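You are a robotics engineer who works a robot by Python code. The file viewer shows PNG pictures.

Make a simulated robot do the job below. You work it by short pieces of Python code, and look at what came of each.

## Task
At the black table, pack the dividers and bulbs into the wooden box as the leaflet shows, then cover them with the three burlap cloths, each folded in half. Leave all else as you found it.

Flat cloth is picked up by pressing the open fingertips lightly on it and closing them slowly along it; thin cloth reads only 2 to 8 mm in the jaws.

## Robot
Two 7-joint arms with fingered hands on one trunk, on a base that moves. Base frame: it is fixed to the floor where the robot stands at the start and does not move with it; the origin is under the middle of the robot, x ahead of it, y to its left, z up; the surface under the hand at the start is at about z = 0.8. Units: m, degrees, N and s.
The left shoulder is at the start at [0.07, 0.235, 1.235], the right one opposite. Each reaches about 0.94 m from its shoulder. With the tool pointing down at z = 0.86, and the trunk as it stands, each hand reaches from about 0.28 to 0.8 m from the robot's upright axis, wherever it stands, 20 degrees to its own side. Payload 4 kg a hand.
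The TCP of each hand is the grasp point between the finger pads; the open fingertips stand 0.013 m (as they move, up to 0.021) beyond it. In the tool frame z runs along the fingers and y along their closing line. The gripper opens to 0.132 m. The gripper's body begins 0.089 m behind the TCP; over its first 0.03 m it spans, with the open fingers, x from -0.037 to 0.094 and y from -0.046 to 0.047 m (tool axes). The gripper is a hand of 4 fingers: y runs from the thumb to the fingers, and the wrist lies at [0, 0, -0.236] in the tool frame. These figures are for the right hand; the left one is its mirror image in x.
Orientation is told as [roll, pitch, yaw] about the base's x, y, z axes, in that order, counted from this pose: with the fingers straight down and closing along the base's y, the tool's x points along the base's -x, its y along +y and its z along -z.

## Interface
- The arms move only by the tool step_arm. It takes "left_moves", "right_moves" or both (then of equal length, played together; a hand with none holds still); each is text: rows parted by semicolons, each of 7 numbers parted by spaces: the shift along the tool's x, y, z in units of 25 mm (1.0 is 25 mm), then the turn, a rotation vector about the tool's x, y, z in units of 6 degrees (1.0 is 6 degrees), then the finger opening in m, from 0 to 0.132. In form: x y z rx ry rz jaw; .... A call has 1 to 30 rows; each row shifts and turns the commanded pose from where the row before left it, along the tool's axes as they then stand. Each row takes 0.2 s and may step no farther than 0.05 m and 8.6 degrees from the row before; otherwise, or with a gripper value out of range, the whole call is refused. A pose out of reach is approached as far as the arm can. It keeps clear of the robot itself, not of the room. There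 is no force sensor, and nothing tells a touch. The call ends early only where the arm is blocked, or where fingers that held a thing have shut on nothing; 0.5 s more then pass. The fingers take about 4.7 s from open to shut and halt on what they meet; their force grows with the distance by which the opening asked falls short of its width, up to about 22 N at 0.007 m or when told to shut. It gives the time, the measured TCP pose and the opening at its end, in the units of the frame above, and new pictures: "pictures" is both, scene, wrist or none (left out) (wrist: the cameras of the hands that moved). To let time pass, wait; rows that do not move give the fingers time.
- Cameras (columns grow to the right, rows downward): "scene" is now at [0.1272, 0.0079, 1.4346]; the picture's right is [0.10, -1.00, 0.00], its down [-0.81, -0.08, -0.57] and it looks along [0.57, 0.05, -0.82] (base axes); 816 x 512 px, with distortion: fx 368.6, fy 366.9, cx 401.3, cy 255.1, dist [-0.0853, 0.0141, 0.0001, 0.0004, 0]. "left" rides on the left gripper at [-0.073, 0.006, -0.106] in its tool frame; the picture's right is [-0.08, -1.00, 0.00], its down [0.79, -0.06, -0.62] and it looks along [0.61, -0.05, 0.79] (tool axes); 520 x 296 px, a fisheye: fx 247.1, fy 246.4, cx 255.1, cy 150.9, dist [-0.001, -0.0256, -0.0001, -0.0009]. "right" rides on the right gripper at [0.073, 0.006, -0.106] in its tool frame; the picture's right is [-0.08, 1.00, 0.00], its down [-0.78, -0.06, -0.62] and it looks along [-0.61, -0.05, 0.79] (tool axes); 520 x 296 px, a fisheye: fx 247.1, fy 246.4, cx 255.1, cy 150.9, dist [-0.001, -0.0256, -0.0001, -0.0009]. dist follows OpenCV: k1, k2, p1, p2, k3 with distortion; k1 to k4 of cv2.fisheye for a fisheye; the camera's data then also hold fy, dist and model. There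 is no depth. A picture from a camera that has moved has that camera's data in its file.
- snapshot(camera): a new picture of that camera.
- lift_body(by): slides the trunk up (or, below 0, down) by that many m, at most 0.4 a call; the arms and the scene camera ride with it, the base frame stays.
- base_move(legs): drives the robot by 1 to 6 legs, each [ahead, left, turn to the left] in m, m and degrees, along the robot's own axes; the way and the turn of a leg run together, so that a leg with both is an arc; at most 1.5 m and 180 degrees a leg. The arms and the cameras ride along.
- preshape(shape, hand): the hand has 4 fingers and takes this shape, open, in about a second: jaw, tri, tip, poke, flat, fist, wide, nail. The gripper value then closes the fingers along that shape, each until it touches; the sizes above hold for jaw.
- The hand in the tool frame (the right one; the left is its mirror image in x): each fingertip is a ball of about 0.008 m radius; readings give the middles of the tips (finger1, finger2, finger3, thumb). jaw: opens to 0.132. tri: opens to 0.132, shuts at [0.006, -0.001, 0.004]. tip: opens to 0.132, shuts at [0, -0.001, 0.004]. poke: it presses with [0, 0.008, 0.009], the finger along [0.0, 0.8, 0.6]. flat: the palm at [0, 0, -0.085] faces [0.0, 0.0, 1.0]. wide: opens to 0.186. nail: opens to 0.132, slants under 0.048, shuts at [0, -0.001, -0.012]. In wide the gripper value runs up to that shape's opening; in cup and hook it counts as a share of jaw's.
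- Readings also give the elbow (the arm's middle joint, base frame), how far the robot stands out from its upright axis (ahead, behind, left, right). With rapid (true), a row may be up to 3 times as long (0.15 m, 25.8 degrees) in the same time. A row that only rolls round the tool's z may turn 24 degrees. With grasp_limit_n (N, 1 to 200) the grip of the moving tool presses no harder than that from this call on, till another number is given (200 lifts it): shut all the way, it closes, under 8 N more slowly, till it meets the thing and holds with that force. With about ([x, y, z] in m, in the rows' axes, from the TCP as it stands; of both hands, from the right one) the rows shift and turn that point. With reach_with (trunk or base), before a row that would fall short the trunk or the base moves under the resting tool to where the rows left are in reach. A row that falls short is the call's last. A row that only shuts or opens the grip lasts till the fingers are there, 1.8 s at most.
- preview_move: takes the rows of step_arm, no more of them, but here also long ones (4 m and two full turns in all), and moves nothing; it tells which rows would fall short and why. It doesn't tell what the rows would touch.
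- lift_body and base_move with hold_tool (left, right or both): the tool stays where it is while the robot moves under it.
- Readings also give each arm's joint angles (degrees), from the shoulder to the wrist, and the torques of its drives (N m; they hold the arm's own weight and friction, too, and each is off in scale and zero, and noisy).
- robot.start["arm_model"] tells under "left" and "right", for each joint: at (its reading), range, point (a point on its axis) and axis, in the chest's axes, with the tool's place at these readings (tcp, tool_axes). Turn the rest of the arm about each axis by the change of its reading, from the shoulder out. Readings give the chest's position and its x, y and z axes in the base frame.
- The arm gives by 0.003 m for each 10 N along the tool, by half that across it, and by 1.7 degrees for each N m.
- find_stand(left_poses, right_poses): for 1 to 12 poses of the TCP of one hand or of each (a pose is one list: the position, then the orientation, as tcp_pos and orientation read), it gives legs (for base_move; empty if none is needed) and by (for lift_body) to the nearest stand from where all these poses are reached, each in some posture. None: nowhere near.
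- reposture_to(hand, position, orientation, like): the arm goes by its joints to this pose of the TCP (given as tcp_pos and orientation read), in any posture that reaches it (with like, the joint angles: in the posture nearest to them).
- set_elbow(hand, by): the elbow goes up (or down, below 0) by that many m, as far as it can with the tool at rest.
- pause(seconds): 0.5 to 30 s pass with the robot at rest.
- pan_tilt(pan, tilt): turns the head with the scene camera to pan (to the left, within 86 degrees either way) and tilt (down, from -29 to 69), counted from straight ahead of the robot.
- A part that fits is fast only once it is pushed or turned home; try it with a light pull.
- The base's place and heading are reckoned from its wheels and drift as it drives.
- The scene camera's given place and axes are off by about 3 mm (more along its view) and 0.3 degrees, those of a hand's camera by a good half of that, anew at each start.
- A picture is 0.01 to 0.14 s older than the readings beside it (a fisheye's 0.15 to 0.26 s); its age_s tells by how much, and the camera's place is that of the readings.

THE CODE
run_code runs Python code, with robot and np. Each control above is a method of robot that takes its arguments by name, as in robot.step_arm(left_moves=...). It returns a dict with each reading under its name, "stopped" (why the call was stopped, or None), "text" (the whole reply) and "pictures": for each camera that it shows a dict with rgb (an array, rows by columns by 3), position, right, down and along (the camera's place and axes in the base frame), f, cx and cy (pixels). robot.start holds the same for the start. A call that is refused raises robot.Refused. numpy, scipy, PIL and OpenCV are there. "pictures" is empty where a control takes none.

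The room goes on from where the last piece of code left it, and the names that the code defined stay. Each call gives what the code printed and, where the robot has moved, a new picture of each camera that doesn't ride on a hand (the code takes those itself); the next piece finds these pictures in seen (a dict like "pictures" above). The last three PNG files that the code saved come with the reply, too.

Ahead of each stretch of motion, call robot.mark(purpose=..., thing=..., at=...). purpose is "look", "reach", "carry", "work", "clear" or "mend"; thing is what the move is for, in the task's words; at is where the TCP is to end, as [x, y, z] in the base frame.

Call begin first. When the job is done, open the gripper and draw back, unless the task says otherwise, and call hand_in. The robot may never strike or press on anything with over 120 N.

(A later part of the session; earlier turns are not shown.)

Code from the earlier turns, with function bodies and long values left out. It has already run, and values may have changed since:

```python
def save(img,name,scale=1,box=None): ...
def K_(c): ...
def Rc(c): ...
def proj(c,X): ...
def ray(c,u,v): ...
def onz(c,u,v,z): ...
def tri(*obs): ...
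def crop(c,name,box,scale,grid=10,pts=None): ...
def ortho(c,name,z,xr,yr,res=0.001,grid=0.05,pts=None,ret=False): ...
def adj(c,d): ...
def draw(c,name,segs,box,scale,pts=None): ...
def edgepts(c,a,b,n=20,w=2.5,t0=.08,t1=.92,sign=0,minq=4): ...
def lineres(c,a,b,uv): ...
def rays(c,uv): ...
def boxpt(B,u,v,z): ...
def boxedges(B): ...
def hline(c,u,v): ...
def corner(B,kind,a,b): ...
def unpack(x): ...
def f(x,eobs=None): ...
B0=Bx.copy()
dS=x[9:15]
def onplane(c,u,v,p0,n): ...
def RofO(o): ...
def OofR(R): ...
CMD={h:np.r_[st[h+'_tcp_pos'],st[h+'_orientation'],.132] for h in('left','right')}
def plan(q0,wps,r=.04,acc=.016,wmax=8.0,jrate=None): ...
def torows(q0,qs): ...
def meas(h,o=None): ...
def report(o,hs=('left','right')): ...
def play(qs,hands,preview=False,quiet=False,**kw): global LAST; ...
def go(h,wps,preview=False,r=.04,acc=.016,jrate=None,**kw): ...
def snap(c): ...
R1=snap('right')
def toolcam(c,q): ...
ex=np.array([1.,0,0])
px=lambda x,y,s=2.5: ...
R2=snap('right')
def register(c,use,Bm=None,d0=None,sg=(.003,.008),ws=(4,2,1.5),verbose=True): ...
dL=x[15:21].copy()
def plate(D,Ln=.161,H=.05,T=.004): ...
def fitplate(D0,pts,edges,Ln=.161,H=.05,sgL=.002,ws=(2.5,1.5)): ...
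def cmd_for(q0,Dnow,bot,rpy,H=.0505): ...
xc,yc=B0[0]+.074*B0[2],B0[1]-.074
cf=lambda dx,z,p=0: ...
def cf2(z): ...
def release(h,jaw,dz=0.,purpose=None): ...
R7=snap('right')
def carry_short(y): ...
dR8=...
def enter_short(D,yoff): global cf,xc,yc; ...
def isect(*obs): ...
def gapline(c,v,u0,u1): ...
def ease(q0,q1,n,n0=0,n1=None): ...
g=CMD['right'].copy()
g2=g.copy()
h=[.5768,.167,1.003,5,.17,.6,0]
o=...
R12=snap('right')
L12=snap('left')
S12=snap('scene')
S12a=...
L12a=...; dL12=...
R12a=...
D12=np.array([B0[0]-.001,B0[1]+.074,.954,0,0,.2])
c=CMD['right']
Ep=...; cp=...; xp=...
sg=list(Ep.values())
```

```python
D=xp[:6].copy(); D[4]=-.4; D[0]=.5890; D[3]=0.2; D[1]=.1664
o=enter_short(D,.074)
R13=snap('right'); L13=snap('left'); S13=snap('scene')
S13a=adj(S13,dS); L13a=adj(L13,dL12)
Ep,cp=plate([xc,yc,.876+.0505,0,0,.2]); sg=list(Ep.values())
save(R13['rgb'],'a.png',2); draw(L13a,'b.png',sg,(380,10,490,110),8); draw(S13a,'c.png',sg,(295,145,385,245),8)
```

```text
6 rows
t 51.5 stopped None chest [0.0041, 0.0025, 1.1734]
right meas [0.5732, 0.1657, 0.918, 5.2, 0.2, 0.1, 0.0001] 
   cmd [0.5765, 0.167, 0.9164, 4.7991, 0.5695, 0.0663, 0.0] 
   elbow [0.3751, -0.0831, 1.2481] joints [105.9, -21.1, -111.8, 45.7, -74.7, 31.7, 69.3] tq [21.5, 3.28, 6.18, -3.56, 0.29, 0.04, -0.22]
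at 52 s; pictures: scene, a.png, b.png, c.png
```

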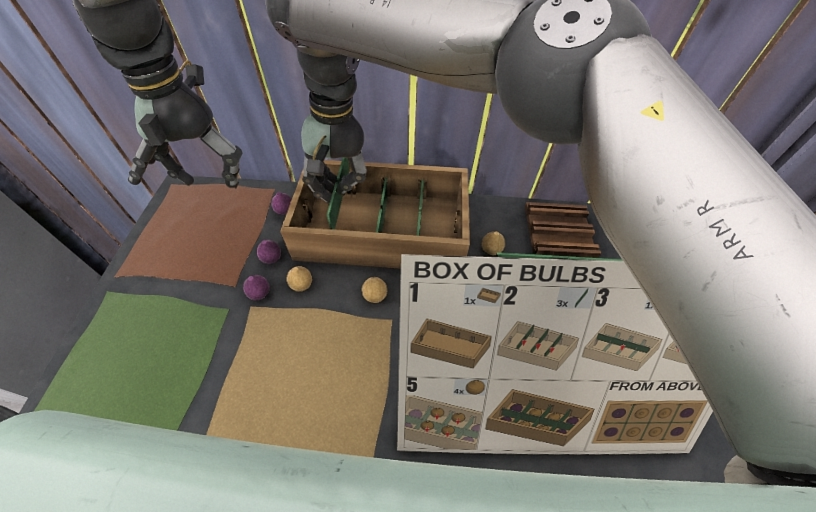

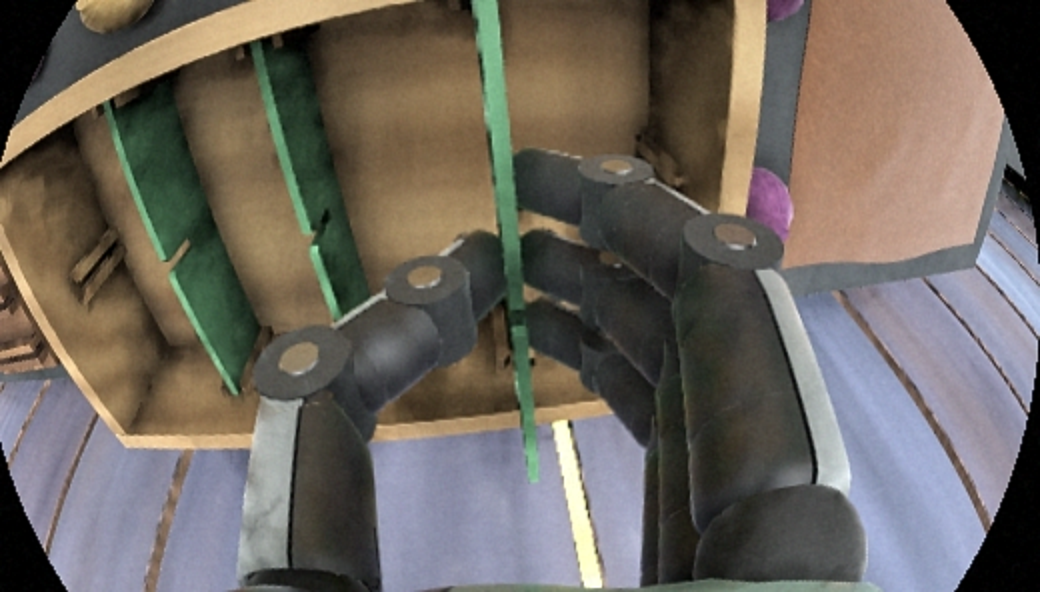

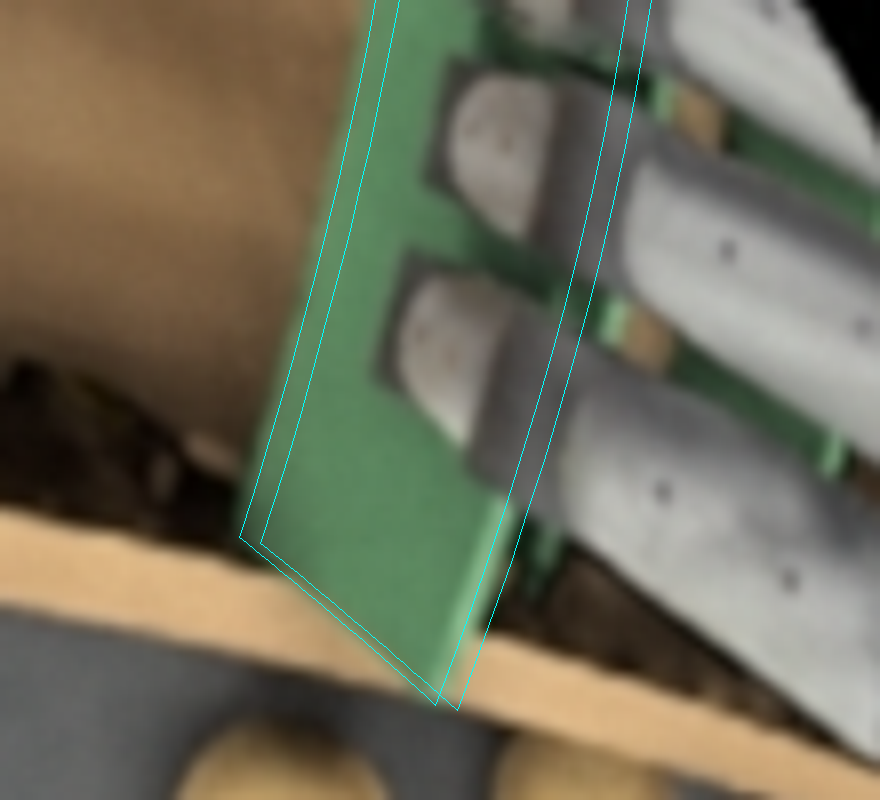

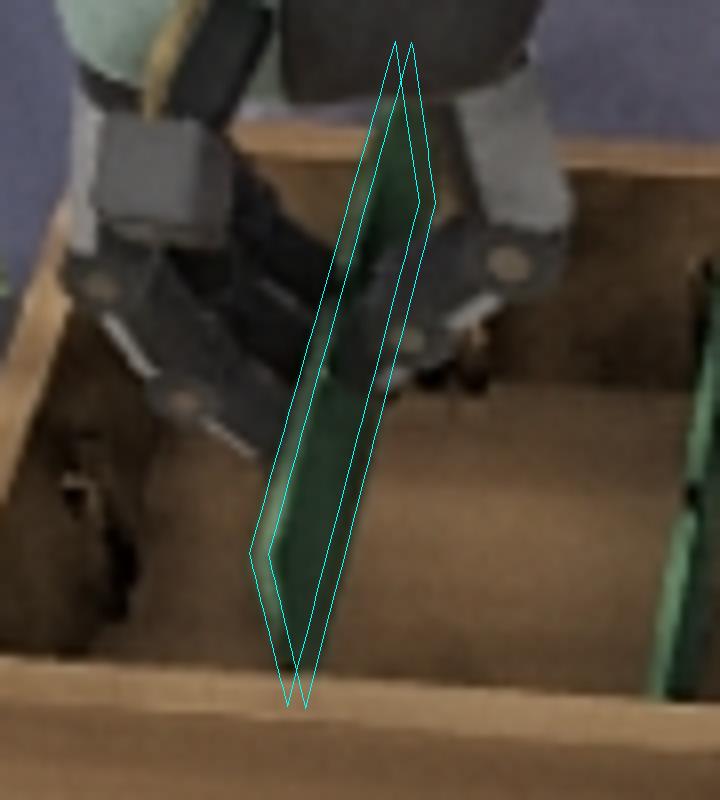

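```python
o=go('right',[(cf(0,.868),.006,.003),(cf(0,.825),.012,.003),(cf(0,.811),.005)])
R14=snap('right'); save(R14['rgb'],'a.png',2)
# long divider as seen from the wrist at the rack
for c,pts in((R2,[(362.8,0),(356,100)]),(R7,[(450,0),(418.5,160)]),(R1,[(311.3,222.5),(328.5,0)])):
    print([onz(c,u,v,.8625).round(4).tolist() for u,v in pts])
crop(R7,'b.png',(380,0,480,180),6)
```

```text
8 rows
t 53.3 stopped None chest [0.0046, 0.0023, 1.174]
right meas [0.5733, 0.166, 0.8544, 5.1, 0.4, 0.1, 0.0001] 
   cmd [0.5765, 0.167, 0.8514, 4.7991, 0.5695, 0.0663, 0.0] 
   elbow [0.3801, -0.0819, 1.2169] joints [100.5, -21.5, -117.0, 46.7, -67.8, 29.9, 72.7] tq [18.74, 0.9, 5.87, -2.74, 0.38, 0.12, -0.17]
[[0.505, -0.3451, 0.8625], [0.5031, -0.2974, 0.8625]]
[[0.5048, -0.3548, 0.8625], [0.4988, -0.2539, 0.8625]]
[[0.4979, -0.1166, 0.8625], [0.505, -0.3411, 0.8625]]
at 53 s; pictures: scene, a.png, b.png
```

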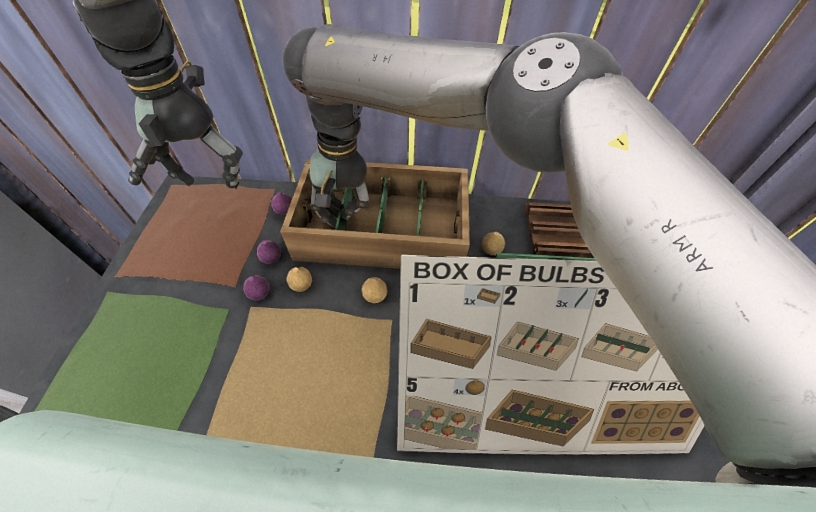

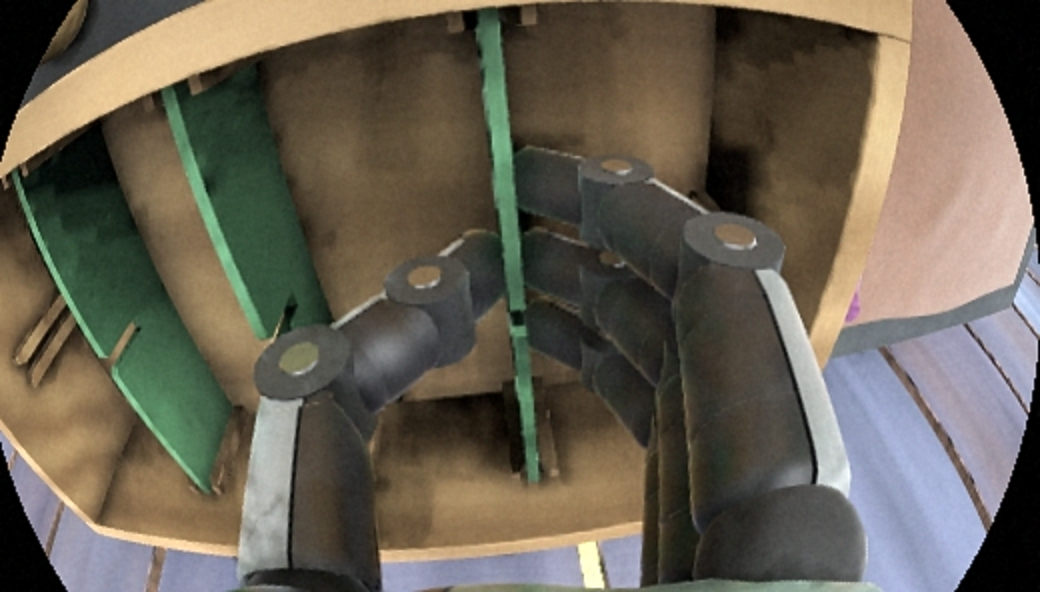

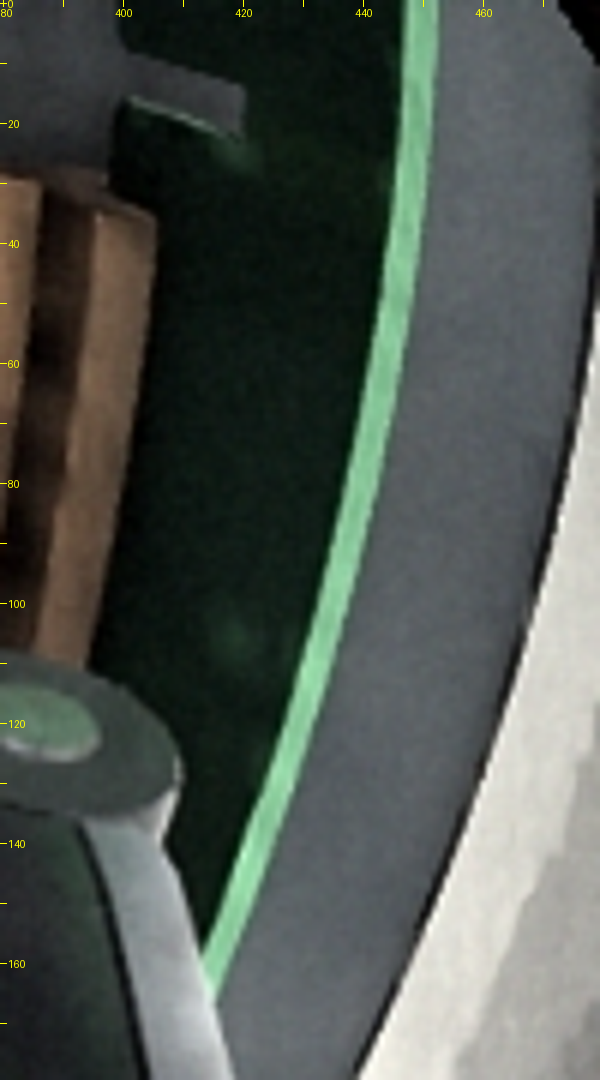

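```python
robot.mark(purpose='clear',thing='short divider',at=[.5765,.167,.93])
play(release('right',.018,.002),['right'],quiet=True)
robot.mark(purpose='reach',thing='long divider',at=[.504,-.263,.855])
c=CMD['right']; g=[.5047,-.2627,.855,0,0,91.7]
qs=plan(c,[([c[0],c[1],.885,*c[3:6],.018],.02,.005),([c[0]-.003,c[1]-.004,.945,*c[3:6],.02],.04,.035),([g[0],g[1],.945,0,0,91.7,.024],.045,.04),([g[0],g[1],.885,0,0,91.7,.024],.03,.005),(g+[.024],.015)])
o=play(qs,['right'])
R15=snap('right'); o15=o; save(R15['rgb'],'a.png',2.5)
```

```text
20 rows
t 60.0 stopped None chest [0.0041, 0.0003, 1.1741]
right meas [0.5017, -0.2642, 0.8542, -0.3, -0.2, 91.5, 0.0231] 
   cmd [0.5047, -0.2627, 0.855, 0.0, 0.0, 91.7, 0.024] 
   elbow [0.3169, -0.4611, 1.274] joints [116.0, 44.4, -127.5, 110.2, -66.1, 10.6, -29.4] tq [17.43, -5.13, 8.78, -2.06, 0.07, 0.07, -0.21]
at 60 s; pictures: scene, a.png
```

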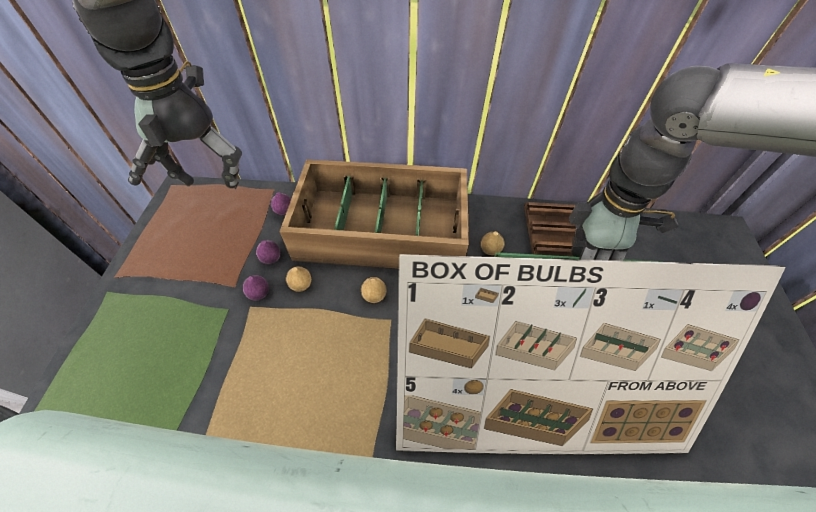

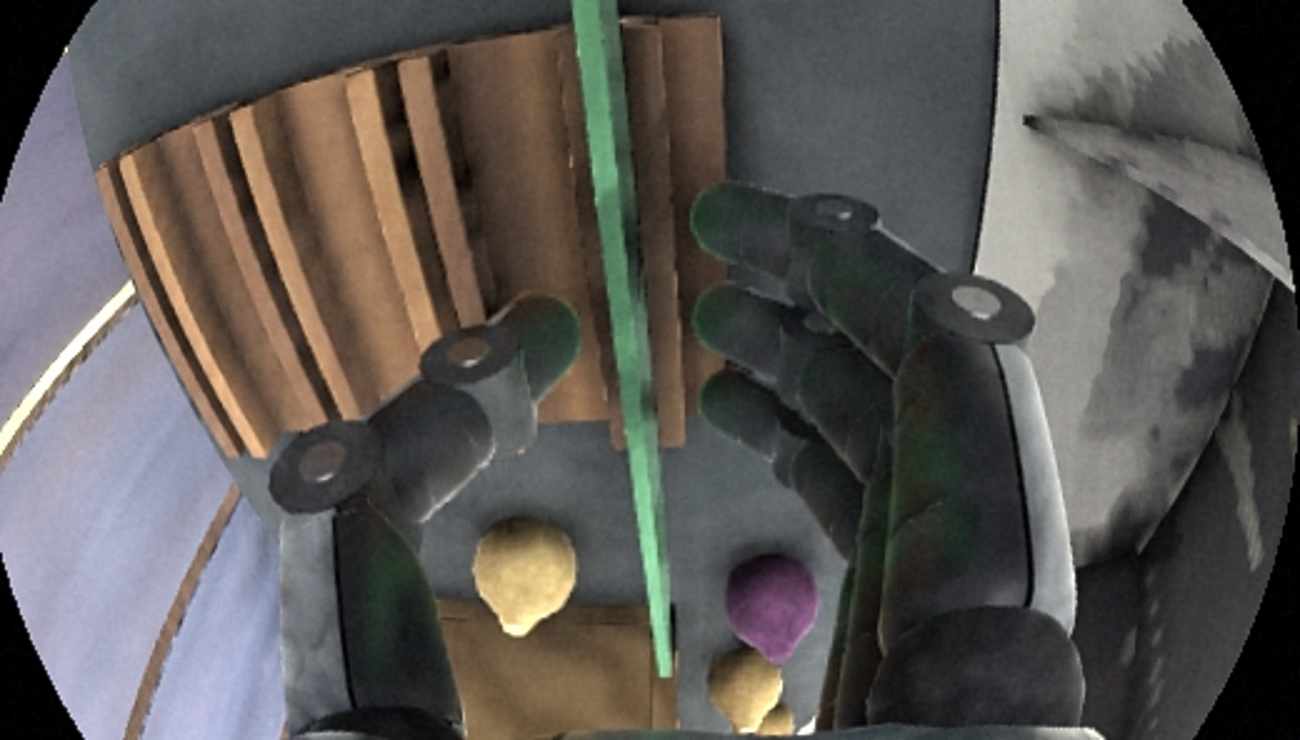

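```python
g=CMD['right'].copy(); g[0]+=.0025; g2=g.copy(); g2[6]=0
o=play([g,g2,g2],['right'],quiet=True); print(o['right_fingertips'])
robot.mark(purpose='carry',thing='long divider',at=[.591,.093,.853])
c=CMD['right']; h=[.592,.0935,.942,5,0,90.2,0]
o=go('right',[([c[0],c[1],.885,0,0,91.7,0],.012,0.005),([c[0],c[1],.97,0,0,91.7,0],.035),([h[0],h[1],.97,*h[3:]],.04,.03),(h,.015)],acc=.012)
R16=snap('right'); L16=snap('left'); S16=snap('scene'); o16=o
save(R16['rgb'],'a.png',2.5); save(L16['rgb'],'b.png',2); crop(S16,'c.png',(270,130,490,270),6)
```

```text
[[0.0236, 0.0067, 0.0055], [-0.0003, 0.0066, 0.0052], [-0.0229, 0.0066, 0.0047], [0.0002, -0.0093, 0.0032]]
17 rows
t 65.8 stopped None chest [0.0044, 0.0022, 1.1747]
right meas [0.589, 0.0937, 0.9426, 4.7, -0.3, 90.4, 0.0013] 
   cmd [0.592, 0.0935, 0.942, 5.0, 0.0, 90.2, 0.0] 
   elbow [0.3718, -0.0981, 1.282] joints [112.8, -19.2, -126.7, 48.1, -72.0, 49.4, -23.7] tq [22.53, 4.4, 5.04, -5.75, 0.19, 0.11, -0.18]
at 66 s; pictures: scene, a.png, b.png, c.png
```

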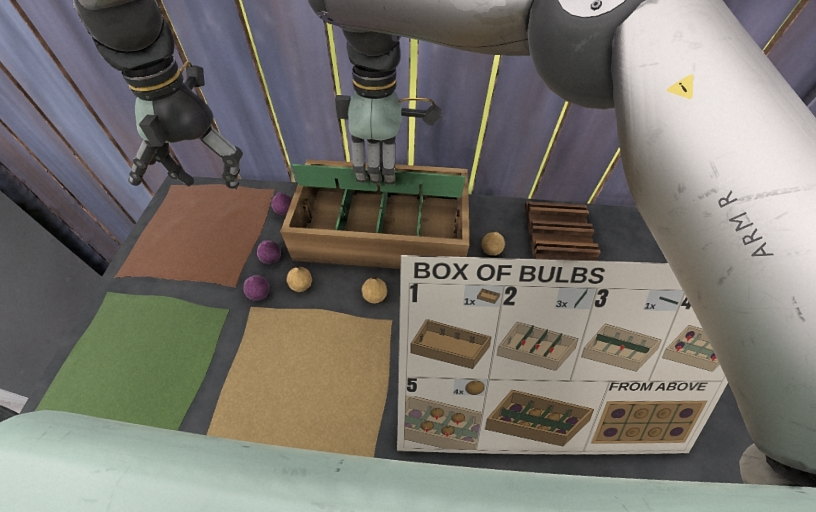

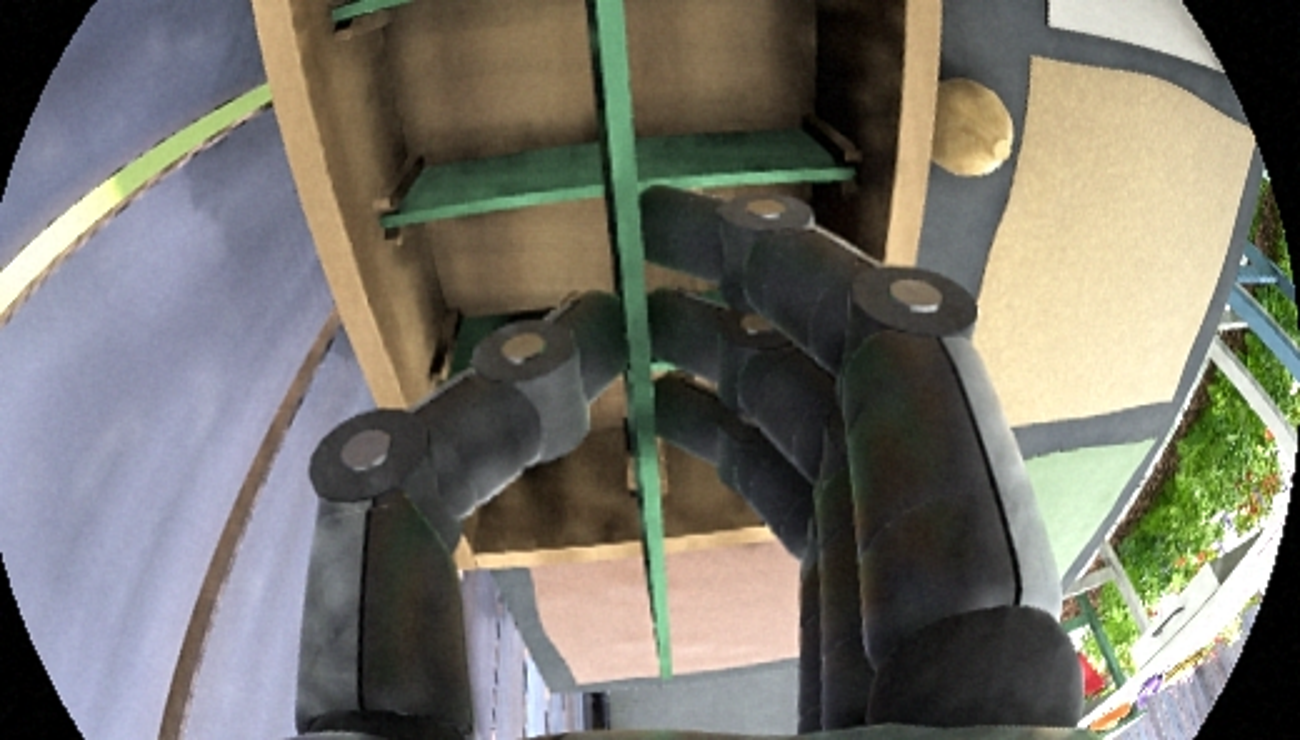

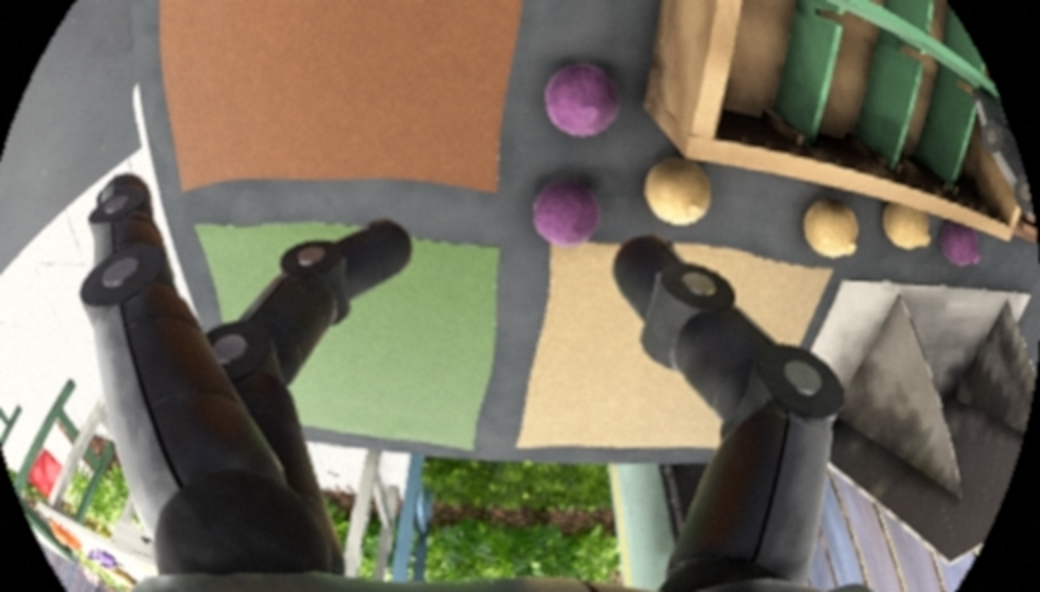

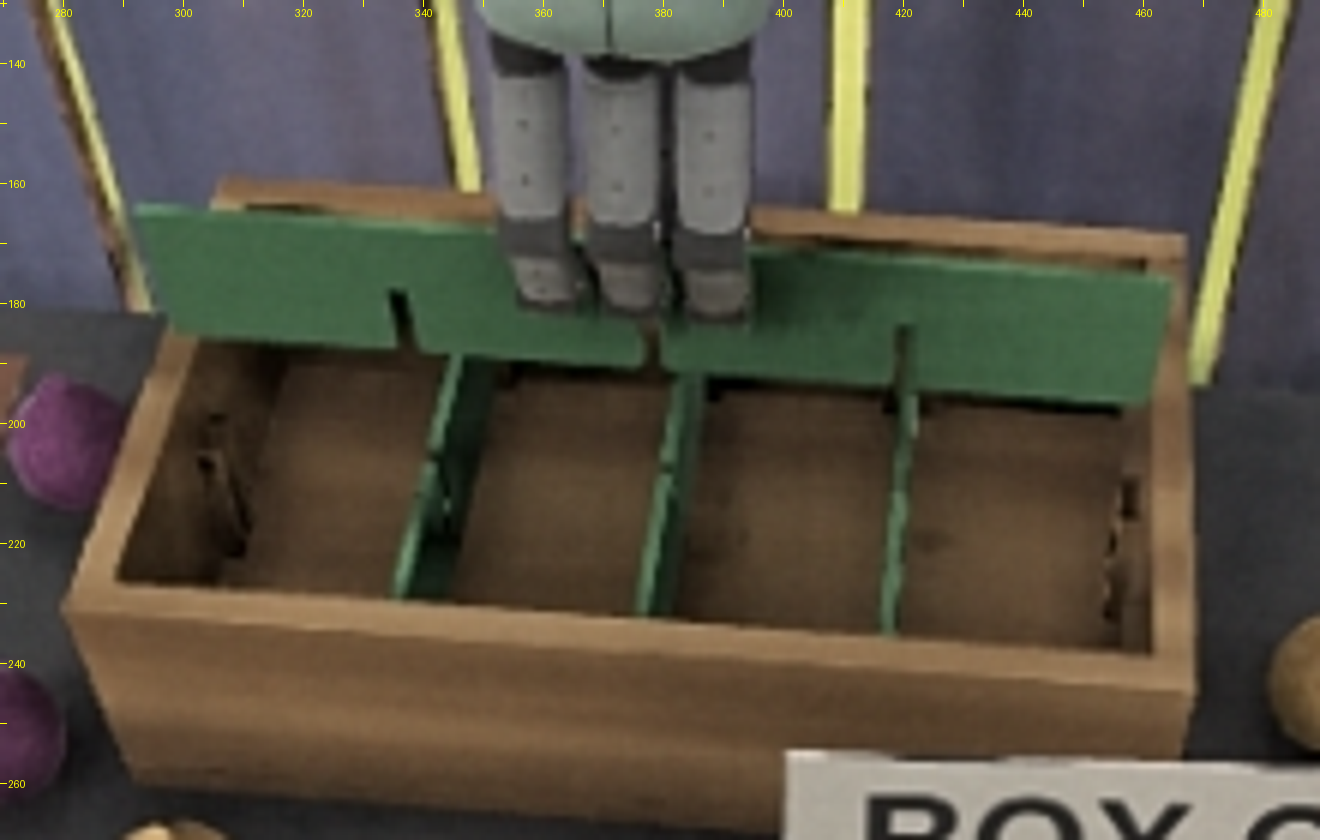

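```python
S16a,d=register(S16,[('oN',.05,.95),('oF',.03,.25),('oF',.6,.95),('oL',.05,.6),('oR',.05,.95),('iN',.05,.95),('iL',.05,.6),('iR',.05,.65),('bN',.05,.55)],d0=dS,sg=(.001,.002))
L16a,d=register(L16,[('oN',.02,.9),('iN',.02,.9),('iL',.02,.4),('oL',.02,.4),('bL',.02,.35)],d0=dL12,sg=(.001,.002))
R16a,dR16=register(R16,[('oN',.35,.65),('iN',.4,.65),('oF',.3,.7),('iF',.3,.7),('oL',.15,.45),('oL',.55,.95),('iL',.15,.45),('iL',.55,.95)],d0=[.002,0,.0015,0,0,0],sg=(.002,.006))
D16=np.array([.5893,.093,.952,0,0,90.2])
xp,Ep,cp=fitplate(D16,[(S16a,(1,0,0),292,164),(S16a,(-1,0,0),464.7,176),(S16a,(-1,1,1),461,197),(R16a,(1,0,0),266.5,271)],
  [(S16a,'botl',.03,.2),(S16a,'botl',.3,.45),(S16a,'botl',.8,.95),(S16a,'topr',.03,.35),(S16a,'topr',.7,.97),(S16a,'nearl',.15,.85),(S16a,'farl',.15,.8),(R16a,'topl',.27,.4),(R16a,'topl',.65,.97),(R16a,'botr',.3,.45),(R16a,'topr',.85,.98)],Ln=.294,sgL=.003)
for a in(-1,1):
    for k in(0,1): print(a,k,cp(a,0,k).round(4))
print('inner',boxpt(B0,0,-B0[4]/2+B0[6],0),boxpt(B0,0,B0[4]/2-B0[6],0))
sg=list(Ep.values())
draw(R16a,'a.png',sg+list(boxedges(B0).values())[:8],(80,0,400,296),3); draw(L16a,'b.png',sg,(390,0,520,100),8); draw(S16a,'c.png',sg+list(boxedges(B0).values())[:8],(270,150,480,260),7)
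```

```text
[-0.0006 -0.0002 -0.0004  0.0012  0.0003 -0.0011] [('oN', 16, 0.03), ('oF', 16, 0.04), ('oF', 16, -0.02), ('oL', 16, -0.03), ('oR', 14, -0.01), ('iN', 16, 0.01), ('iL', 16, 0.01), ('iR', 16, 0.02), ('bN', 16, 0.0)]
[-0.0022 -0.0004 -0.0045  0.0074  0.0013  0.0017] [('oN', 16, 0.13), ('iN', 16, -0.21), ('iL', 16, -0.01), ('oL', 16, -0.07), ('bL', 12, 0.16)]
[ 0.0002  0.0009  0.001   0.0061 -0.0053 -0.0008] [('oN', 12, 0.01), ('iN', 14, 0.01), ('oF', 15, 0.07), ('iF', 15, -0.19), ('oL', 14, 0.01), ('oL', 16, 0.02), ('iL', 15, -0.16), ('iL', 16, 0.08)]
fit [ 5.90300e-01  9.45000e-02  9.54400e-01  5.64900e-01 -3.29700e-01
  8.98332e+01  2.94600e-01  4.79000e-02]
 pts [[-0.7, 0.3], [0.3, 0.1], [0.1, 0.3], [-0.6, 0.4]]
 edges [('botl', 10, -0.08), ('botl', 10, -0.02), ('botl', 10, 0.21), ('topr', 3, -0.36), ('nearl', 10, -0.07), ('farl', 9, 0.32), ('topl', 9, 0.03), ('topl', 10, -0.36), ('botr', 10, -0.02), ('topr', 10, 0.55)]
-1 0 [ 0.5898 -0.0528  0.9536]
-1 1 [ 0.5894 -0.0526  0.9057]
1 0 [0.5907 0.2418 0.9553]
1 1 [0.5902 0.2421 0.9074]
inner [ 0.58983846 -0.05570395  0.        ] [0.58874384 0.24032119 0.        ]
at 66 s; pictures: a.png, b.png, c.png
```

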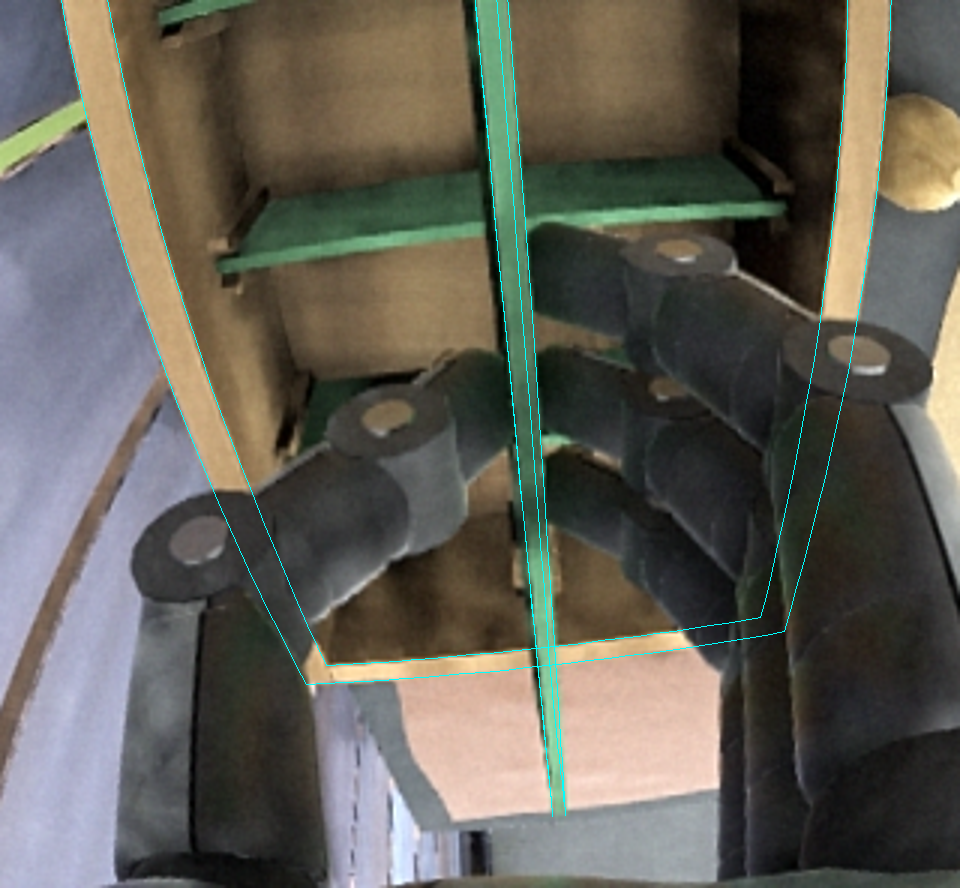

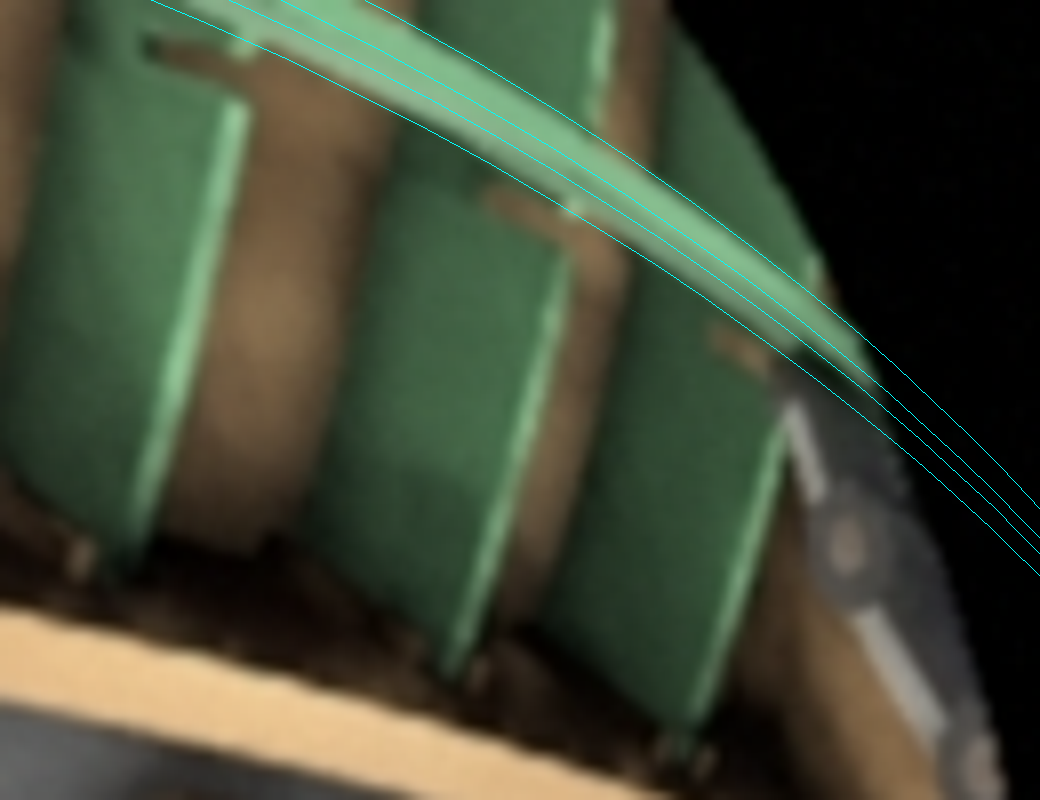

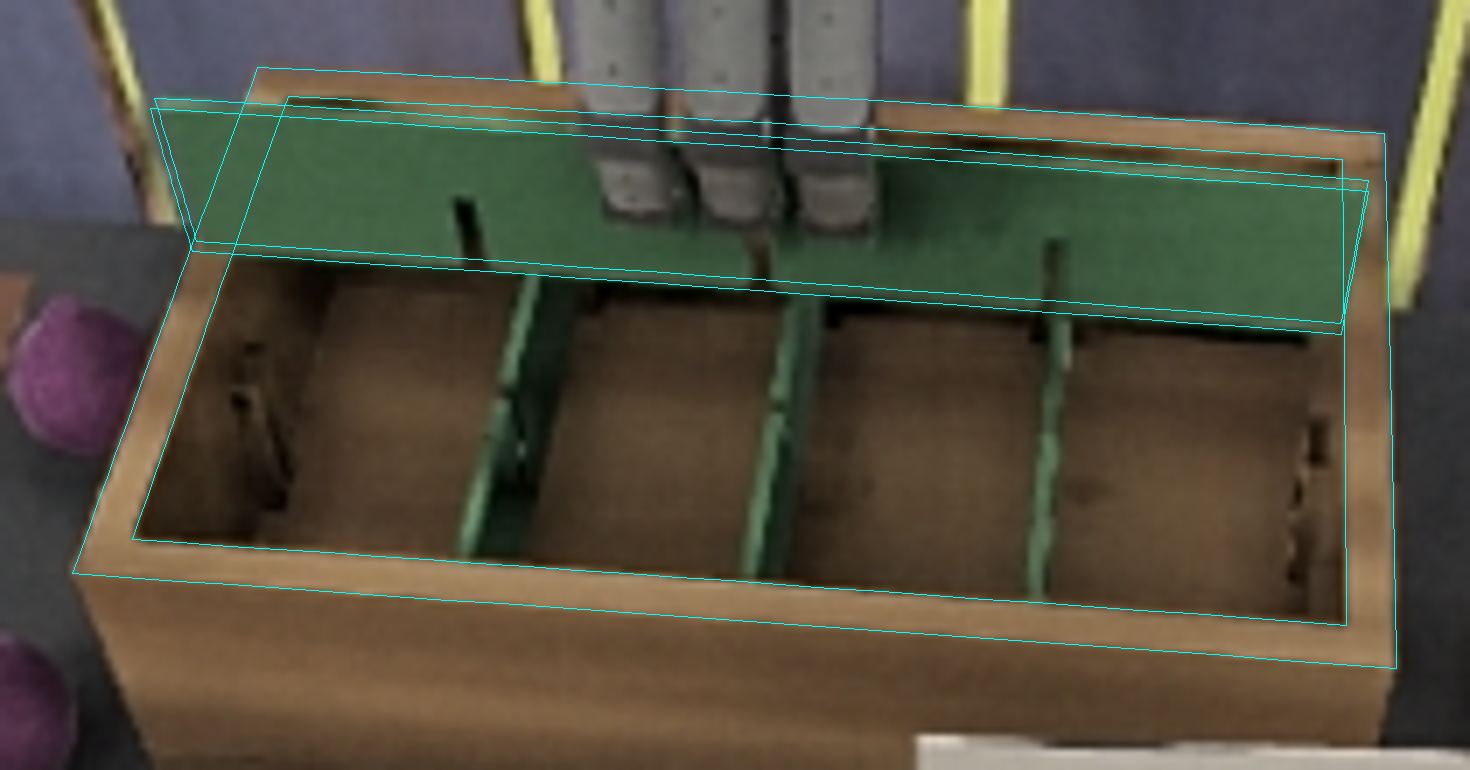

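```python
D16b=np.array([.5900,.0945,.9545,-2,-.2,89.9])
xp,Ep,cp=fitplate(D16b,[(S16a,(1,0,0),292,164),(S16a,(-1,0,0),464.7,176),(S16a,(-1,1,1),461,197),(R16a,(1,0,0),266.5,271)],
  [(S16a,'botl',.03,.2),(S16a,'botl',.3,.45),(S16a,'botl',.8,.95),(S16a,'topr',.03,.35),(S16a,'topr',.7,.97),(S16a,'nearl',.15,.85),(S16a,'farl',.15,.8),(R16a,'topl',.27,.4),(R16a,'topl',.65,.97),(R16a,'botr',.27,.42),(L16a,'botl',.55,.8),(L16a,'botl',.3,.45),(L16a,'topr',.65,.9)],Ln=.294,sgL=.003,ws=(1.5,1.2))
for a in(-1,1):
    for k in(0,1): print(a,k,cp(a,0,k).round(4))
ey=np.array([0,1.,0])
for y,pts in((.1663,[(408,5.5),(420.5,7.3),(419.5,12)]),(.0923,[(451,24.5),(461.5,27),(460.5,31.5)]),(.0183,[(479,41.5)])):
    print([onplane(L16a,u,v,[0,y+.002,0],ey).round(4).tolist() for u,v in pts])
for u,v in[(341.8,205.3),(380.5,207.5),(419.3,212)]: print(onz(S16a,u,v,.8625).round(4))
for u,v in[(336.7,187.3),(378,190.5),(419.7,193.7)]: print('long notch',onplane(S16a,u,v,[cp(0,1,1)[0],0,0],ex).round(4))
sg=list(Ep.values())
draw(R16a,'a.png',sg,(200,0,320,290),4); draw(L16a,'b.png',sg,(390,0,520,100),8)
```

```text
fit [ 5.90100e-01  9.42000e-02  9.54100e-01 -1.95590e+00 -4.01700e-01
  9.00279e+01  2.94600e-01  4.96000e-02]
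 pts [[-0.6, 0.6], [0.4, 0.2], [-0.0, 0.2], [0.1, 0.1]]
 edges [('botl', 10, -0.14), ('botl', 10, -0.02), ('botl', 10, 0.32), ('topr', 10, 0.15), ('topr', 5, -0.09), ('nearl', 10, -0.08), ('farl', 7, 0.31), ('topl', 9, -0.06), ('topl', 10, 0.23), ('botr', 8, 0.3), ('botl', 9, -0.41), ('botl', 3, -0.65), ('topr', 10, -0.24)]
-1 0 [ 0.5902 -0.0531  0.9531]
-1 1 [ 0.5919 -0.0527  0.9035]
1 0 [0.5901 0.2415 0.9551]
1 1 [0.5917 0.2418 0.9055]
[[0.5868, 0.1683, 0.8398], [0.589, 0.1683, 0.8659], [0.5832, 0.1683, 0.8657]]
[[0.5882, 0.0943, 0.8425], [0.5911, 0.0943, 0.8641], [0.5846, 0.0943, 0.864]]
[[0.5884, 0.0203, 0.8393]]
[0.5877 0.1653 0.8625]
[0.5888 0.092  0.8625]
[0.5843 0.019  0.8625]
long notch [0.5898 0.1692 0.9073]
long notch [0.5898 0.0946 0.9059]
long notch [0.5898 0.0203 0.9049]
at 66 s; pictures: a.png, b.png
```

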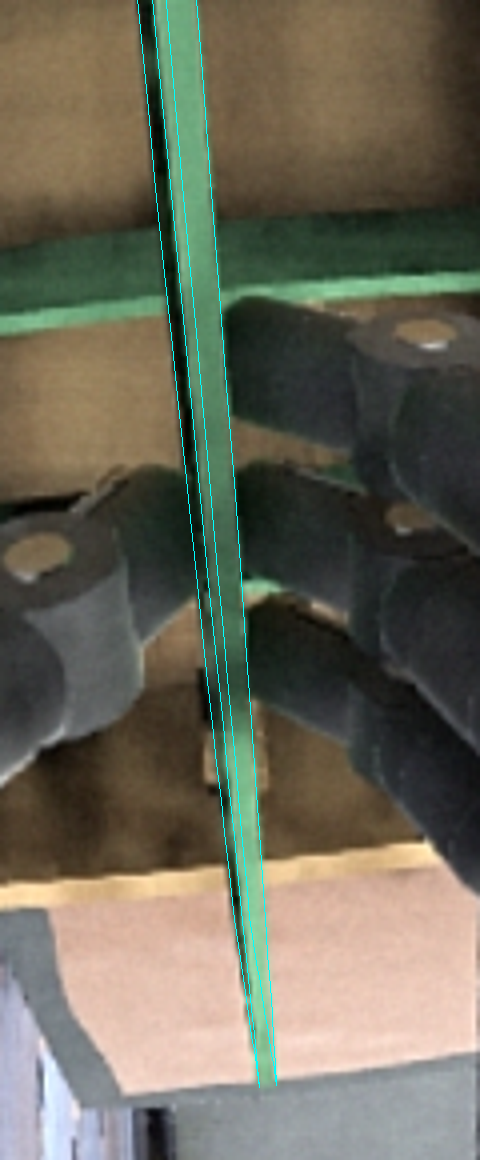

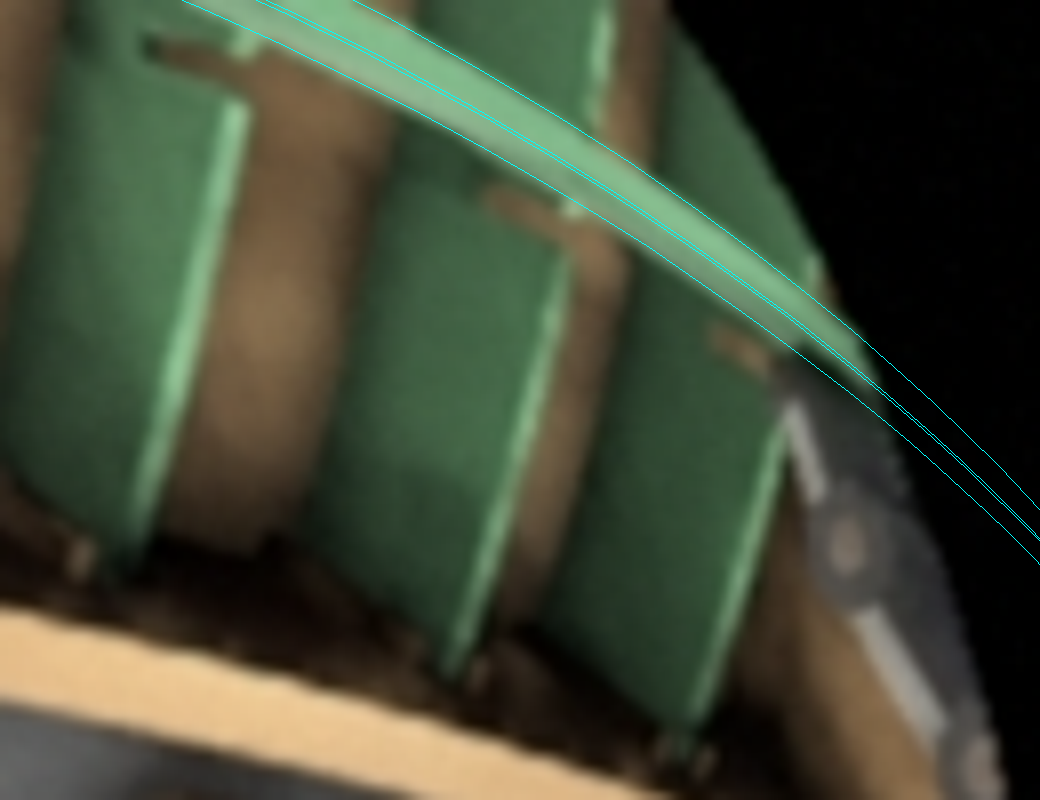

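```python
q3=CMD['right'].copy(); D3=xp[:6].copy(); D3[3]=-1.7
cf=lambda dy,z,p=0:cmd_for(q3,D3,[.5887,B0[1]+dy,z],[0,p,90.2],H=.05)
wp=[(cf(.002,.897,-1.2),.008,.003),(cf(.002,.8885,-1.2),.006,.001),(cf(-.0006,.888,-1.2),.004,.001),(cf(-.0003,.881,0),.005,.002),(cf(0,.875,0),.005)]
pv=go('right',wp+[(cf(0,.81),.01)],preview=True)
if 'every row is in reach' in pv['text']:
    o=go('right',wp)
    R17=snap('right'); L17=snap('left'); S17=snap('scene')
    Ep,cp=plate([.5887,B0[1],.875+.05,0,0,90.2],.2946,.05); sg=list(Ep.values())
    save(R17['rgb'],'a.png',2); draw(adj(L17,d),'b.png',sg,(390,0,520,100),8); draw(adj(S17,dS),'c.png',sg,(270,150,480,260),7)
```

```text
14 rows; every row is in reach
right fingertips at the last pose, as now bent (base frame): [[0.58, 0.067, 0.844], [0.581, 0.09, 0.844], [0.58, 0.113, 0.844], [0.596, 0.09, 0.846]]
6 rows
t 67.5 stopped None chest [0.0044, 0.0024, 1.1747]
right meas [0.5875, 0.0915, 0.9141, 6.2, 0.3, 90.6, 0.0012] 
   cmd [0.5902, 0.0915, 0.9129, 6.7012, 0.3964, 90.384, 0.0] 
   elbow [0.3761, -0.0921, 1.263] joints [109.6, -20.3, -129.1, 46.2, -70.9, 50.0, -24.0] tq [22.56, 4.72, 3.78, -5.85, -0.53, -0.09, -0.15]
at 67 s; pictures: scene, a.png, b.png, c.png
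```

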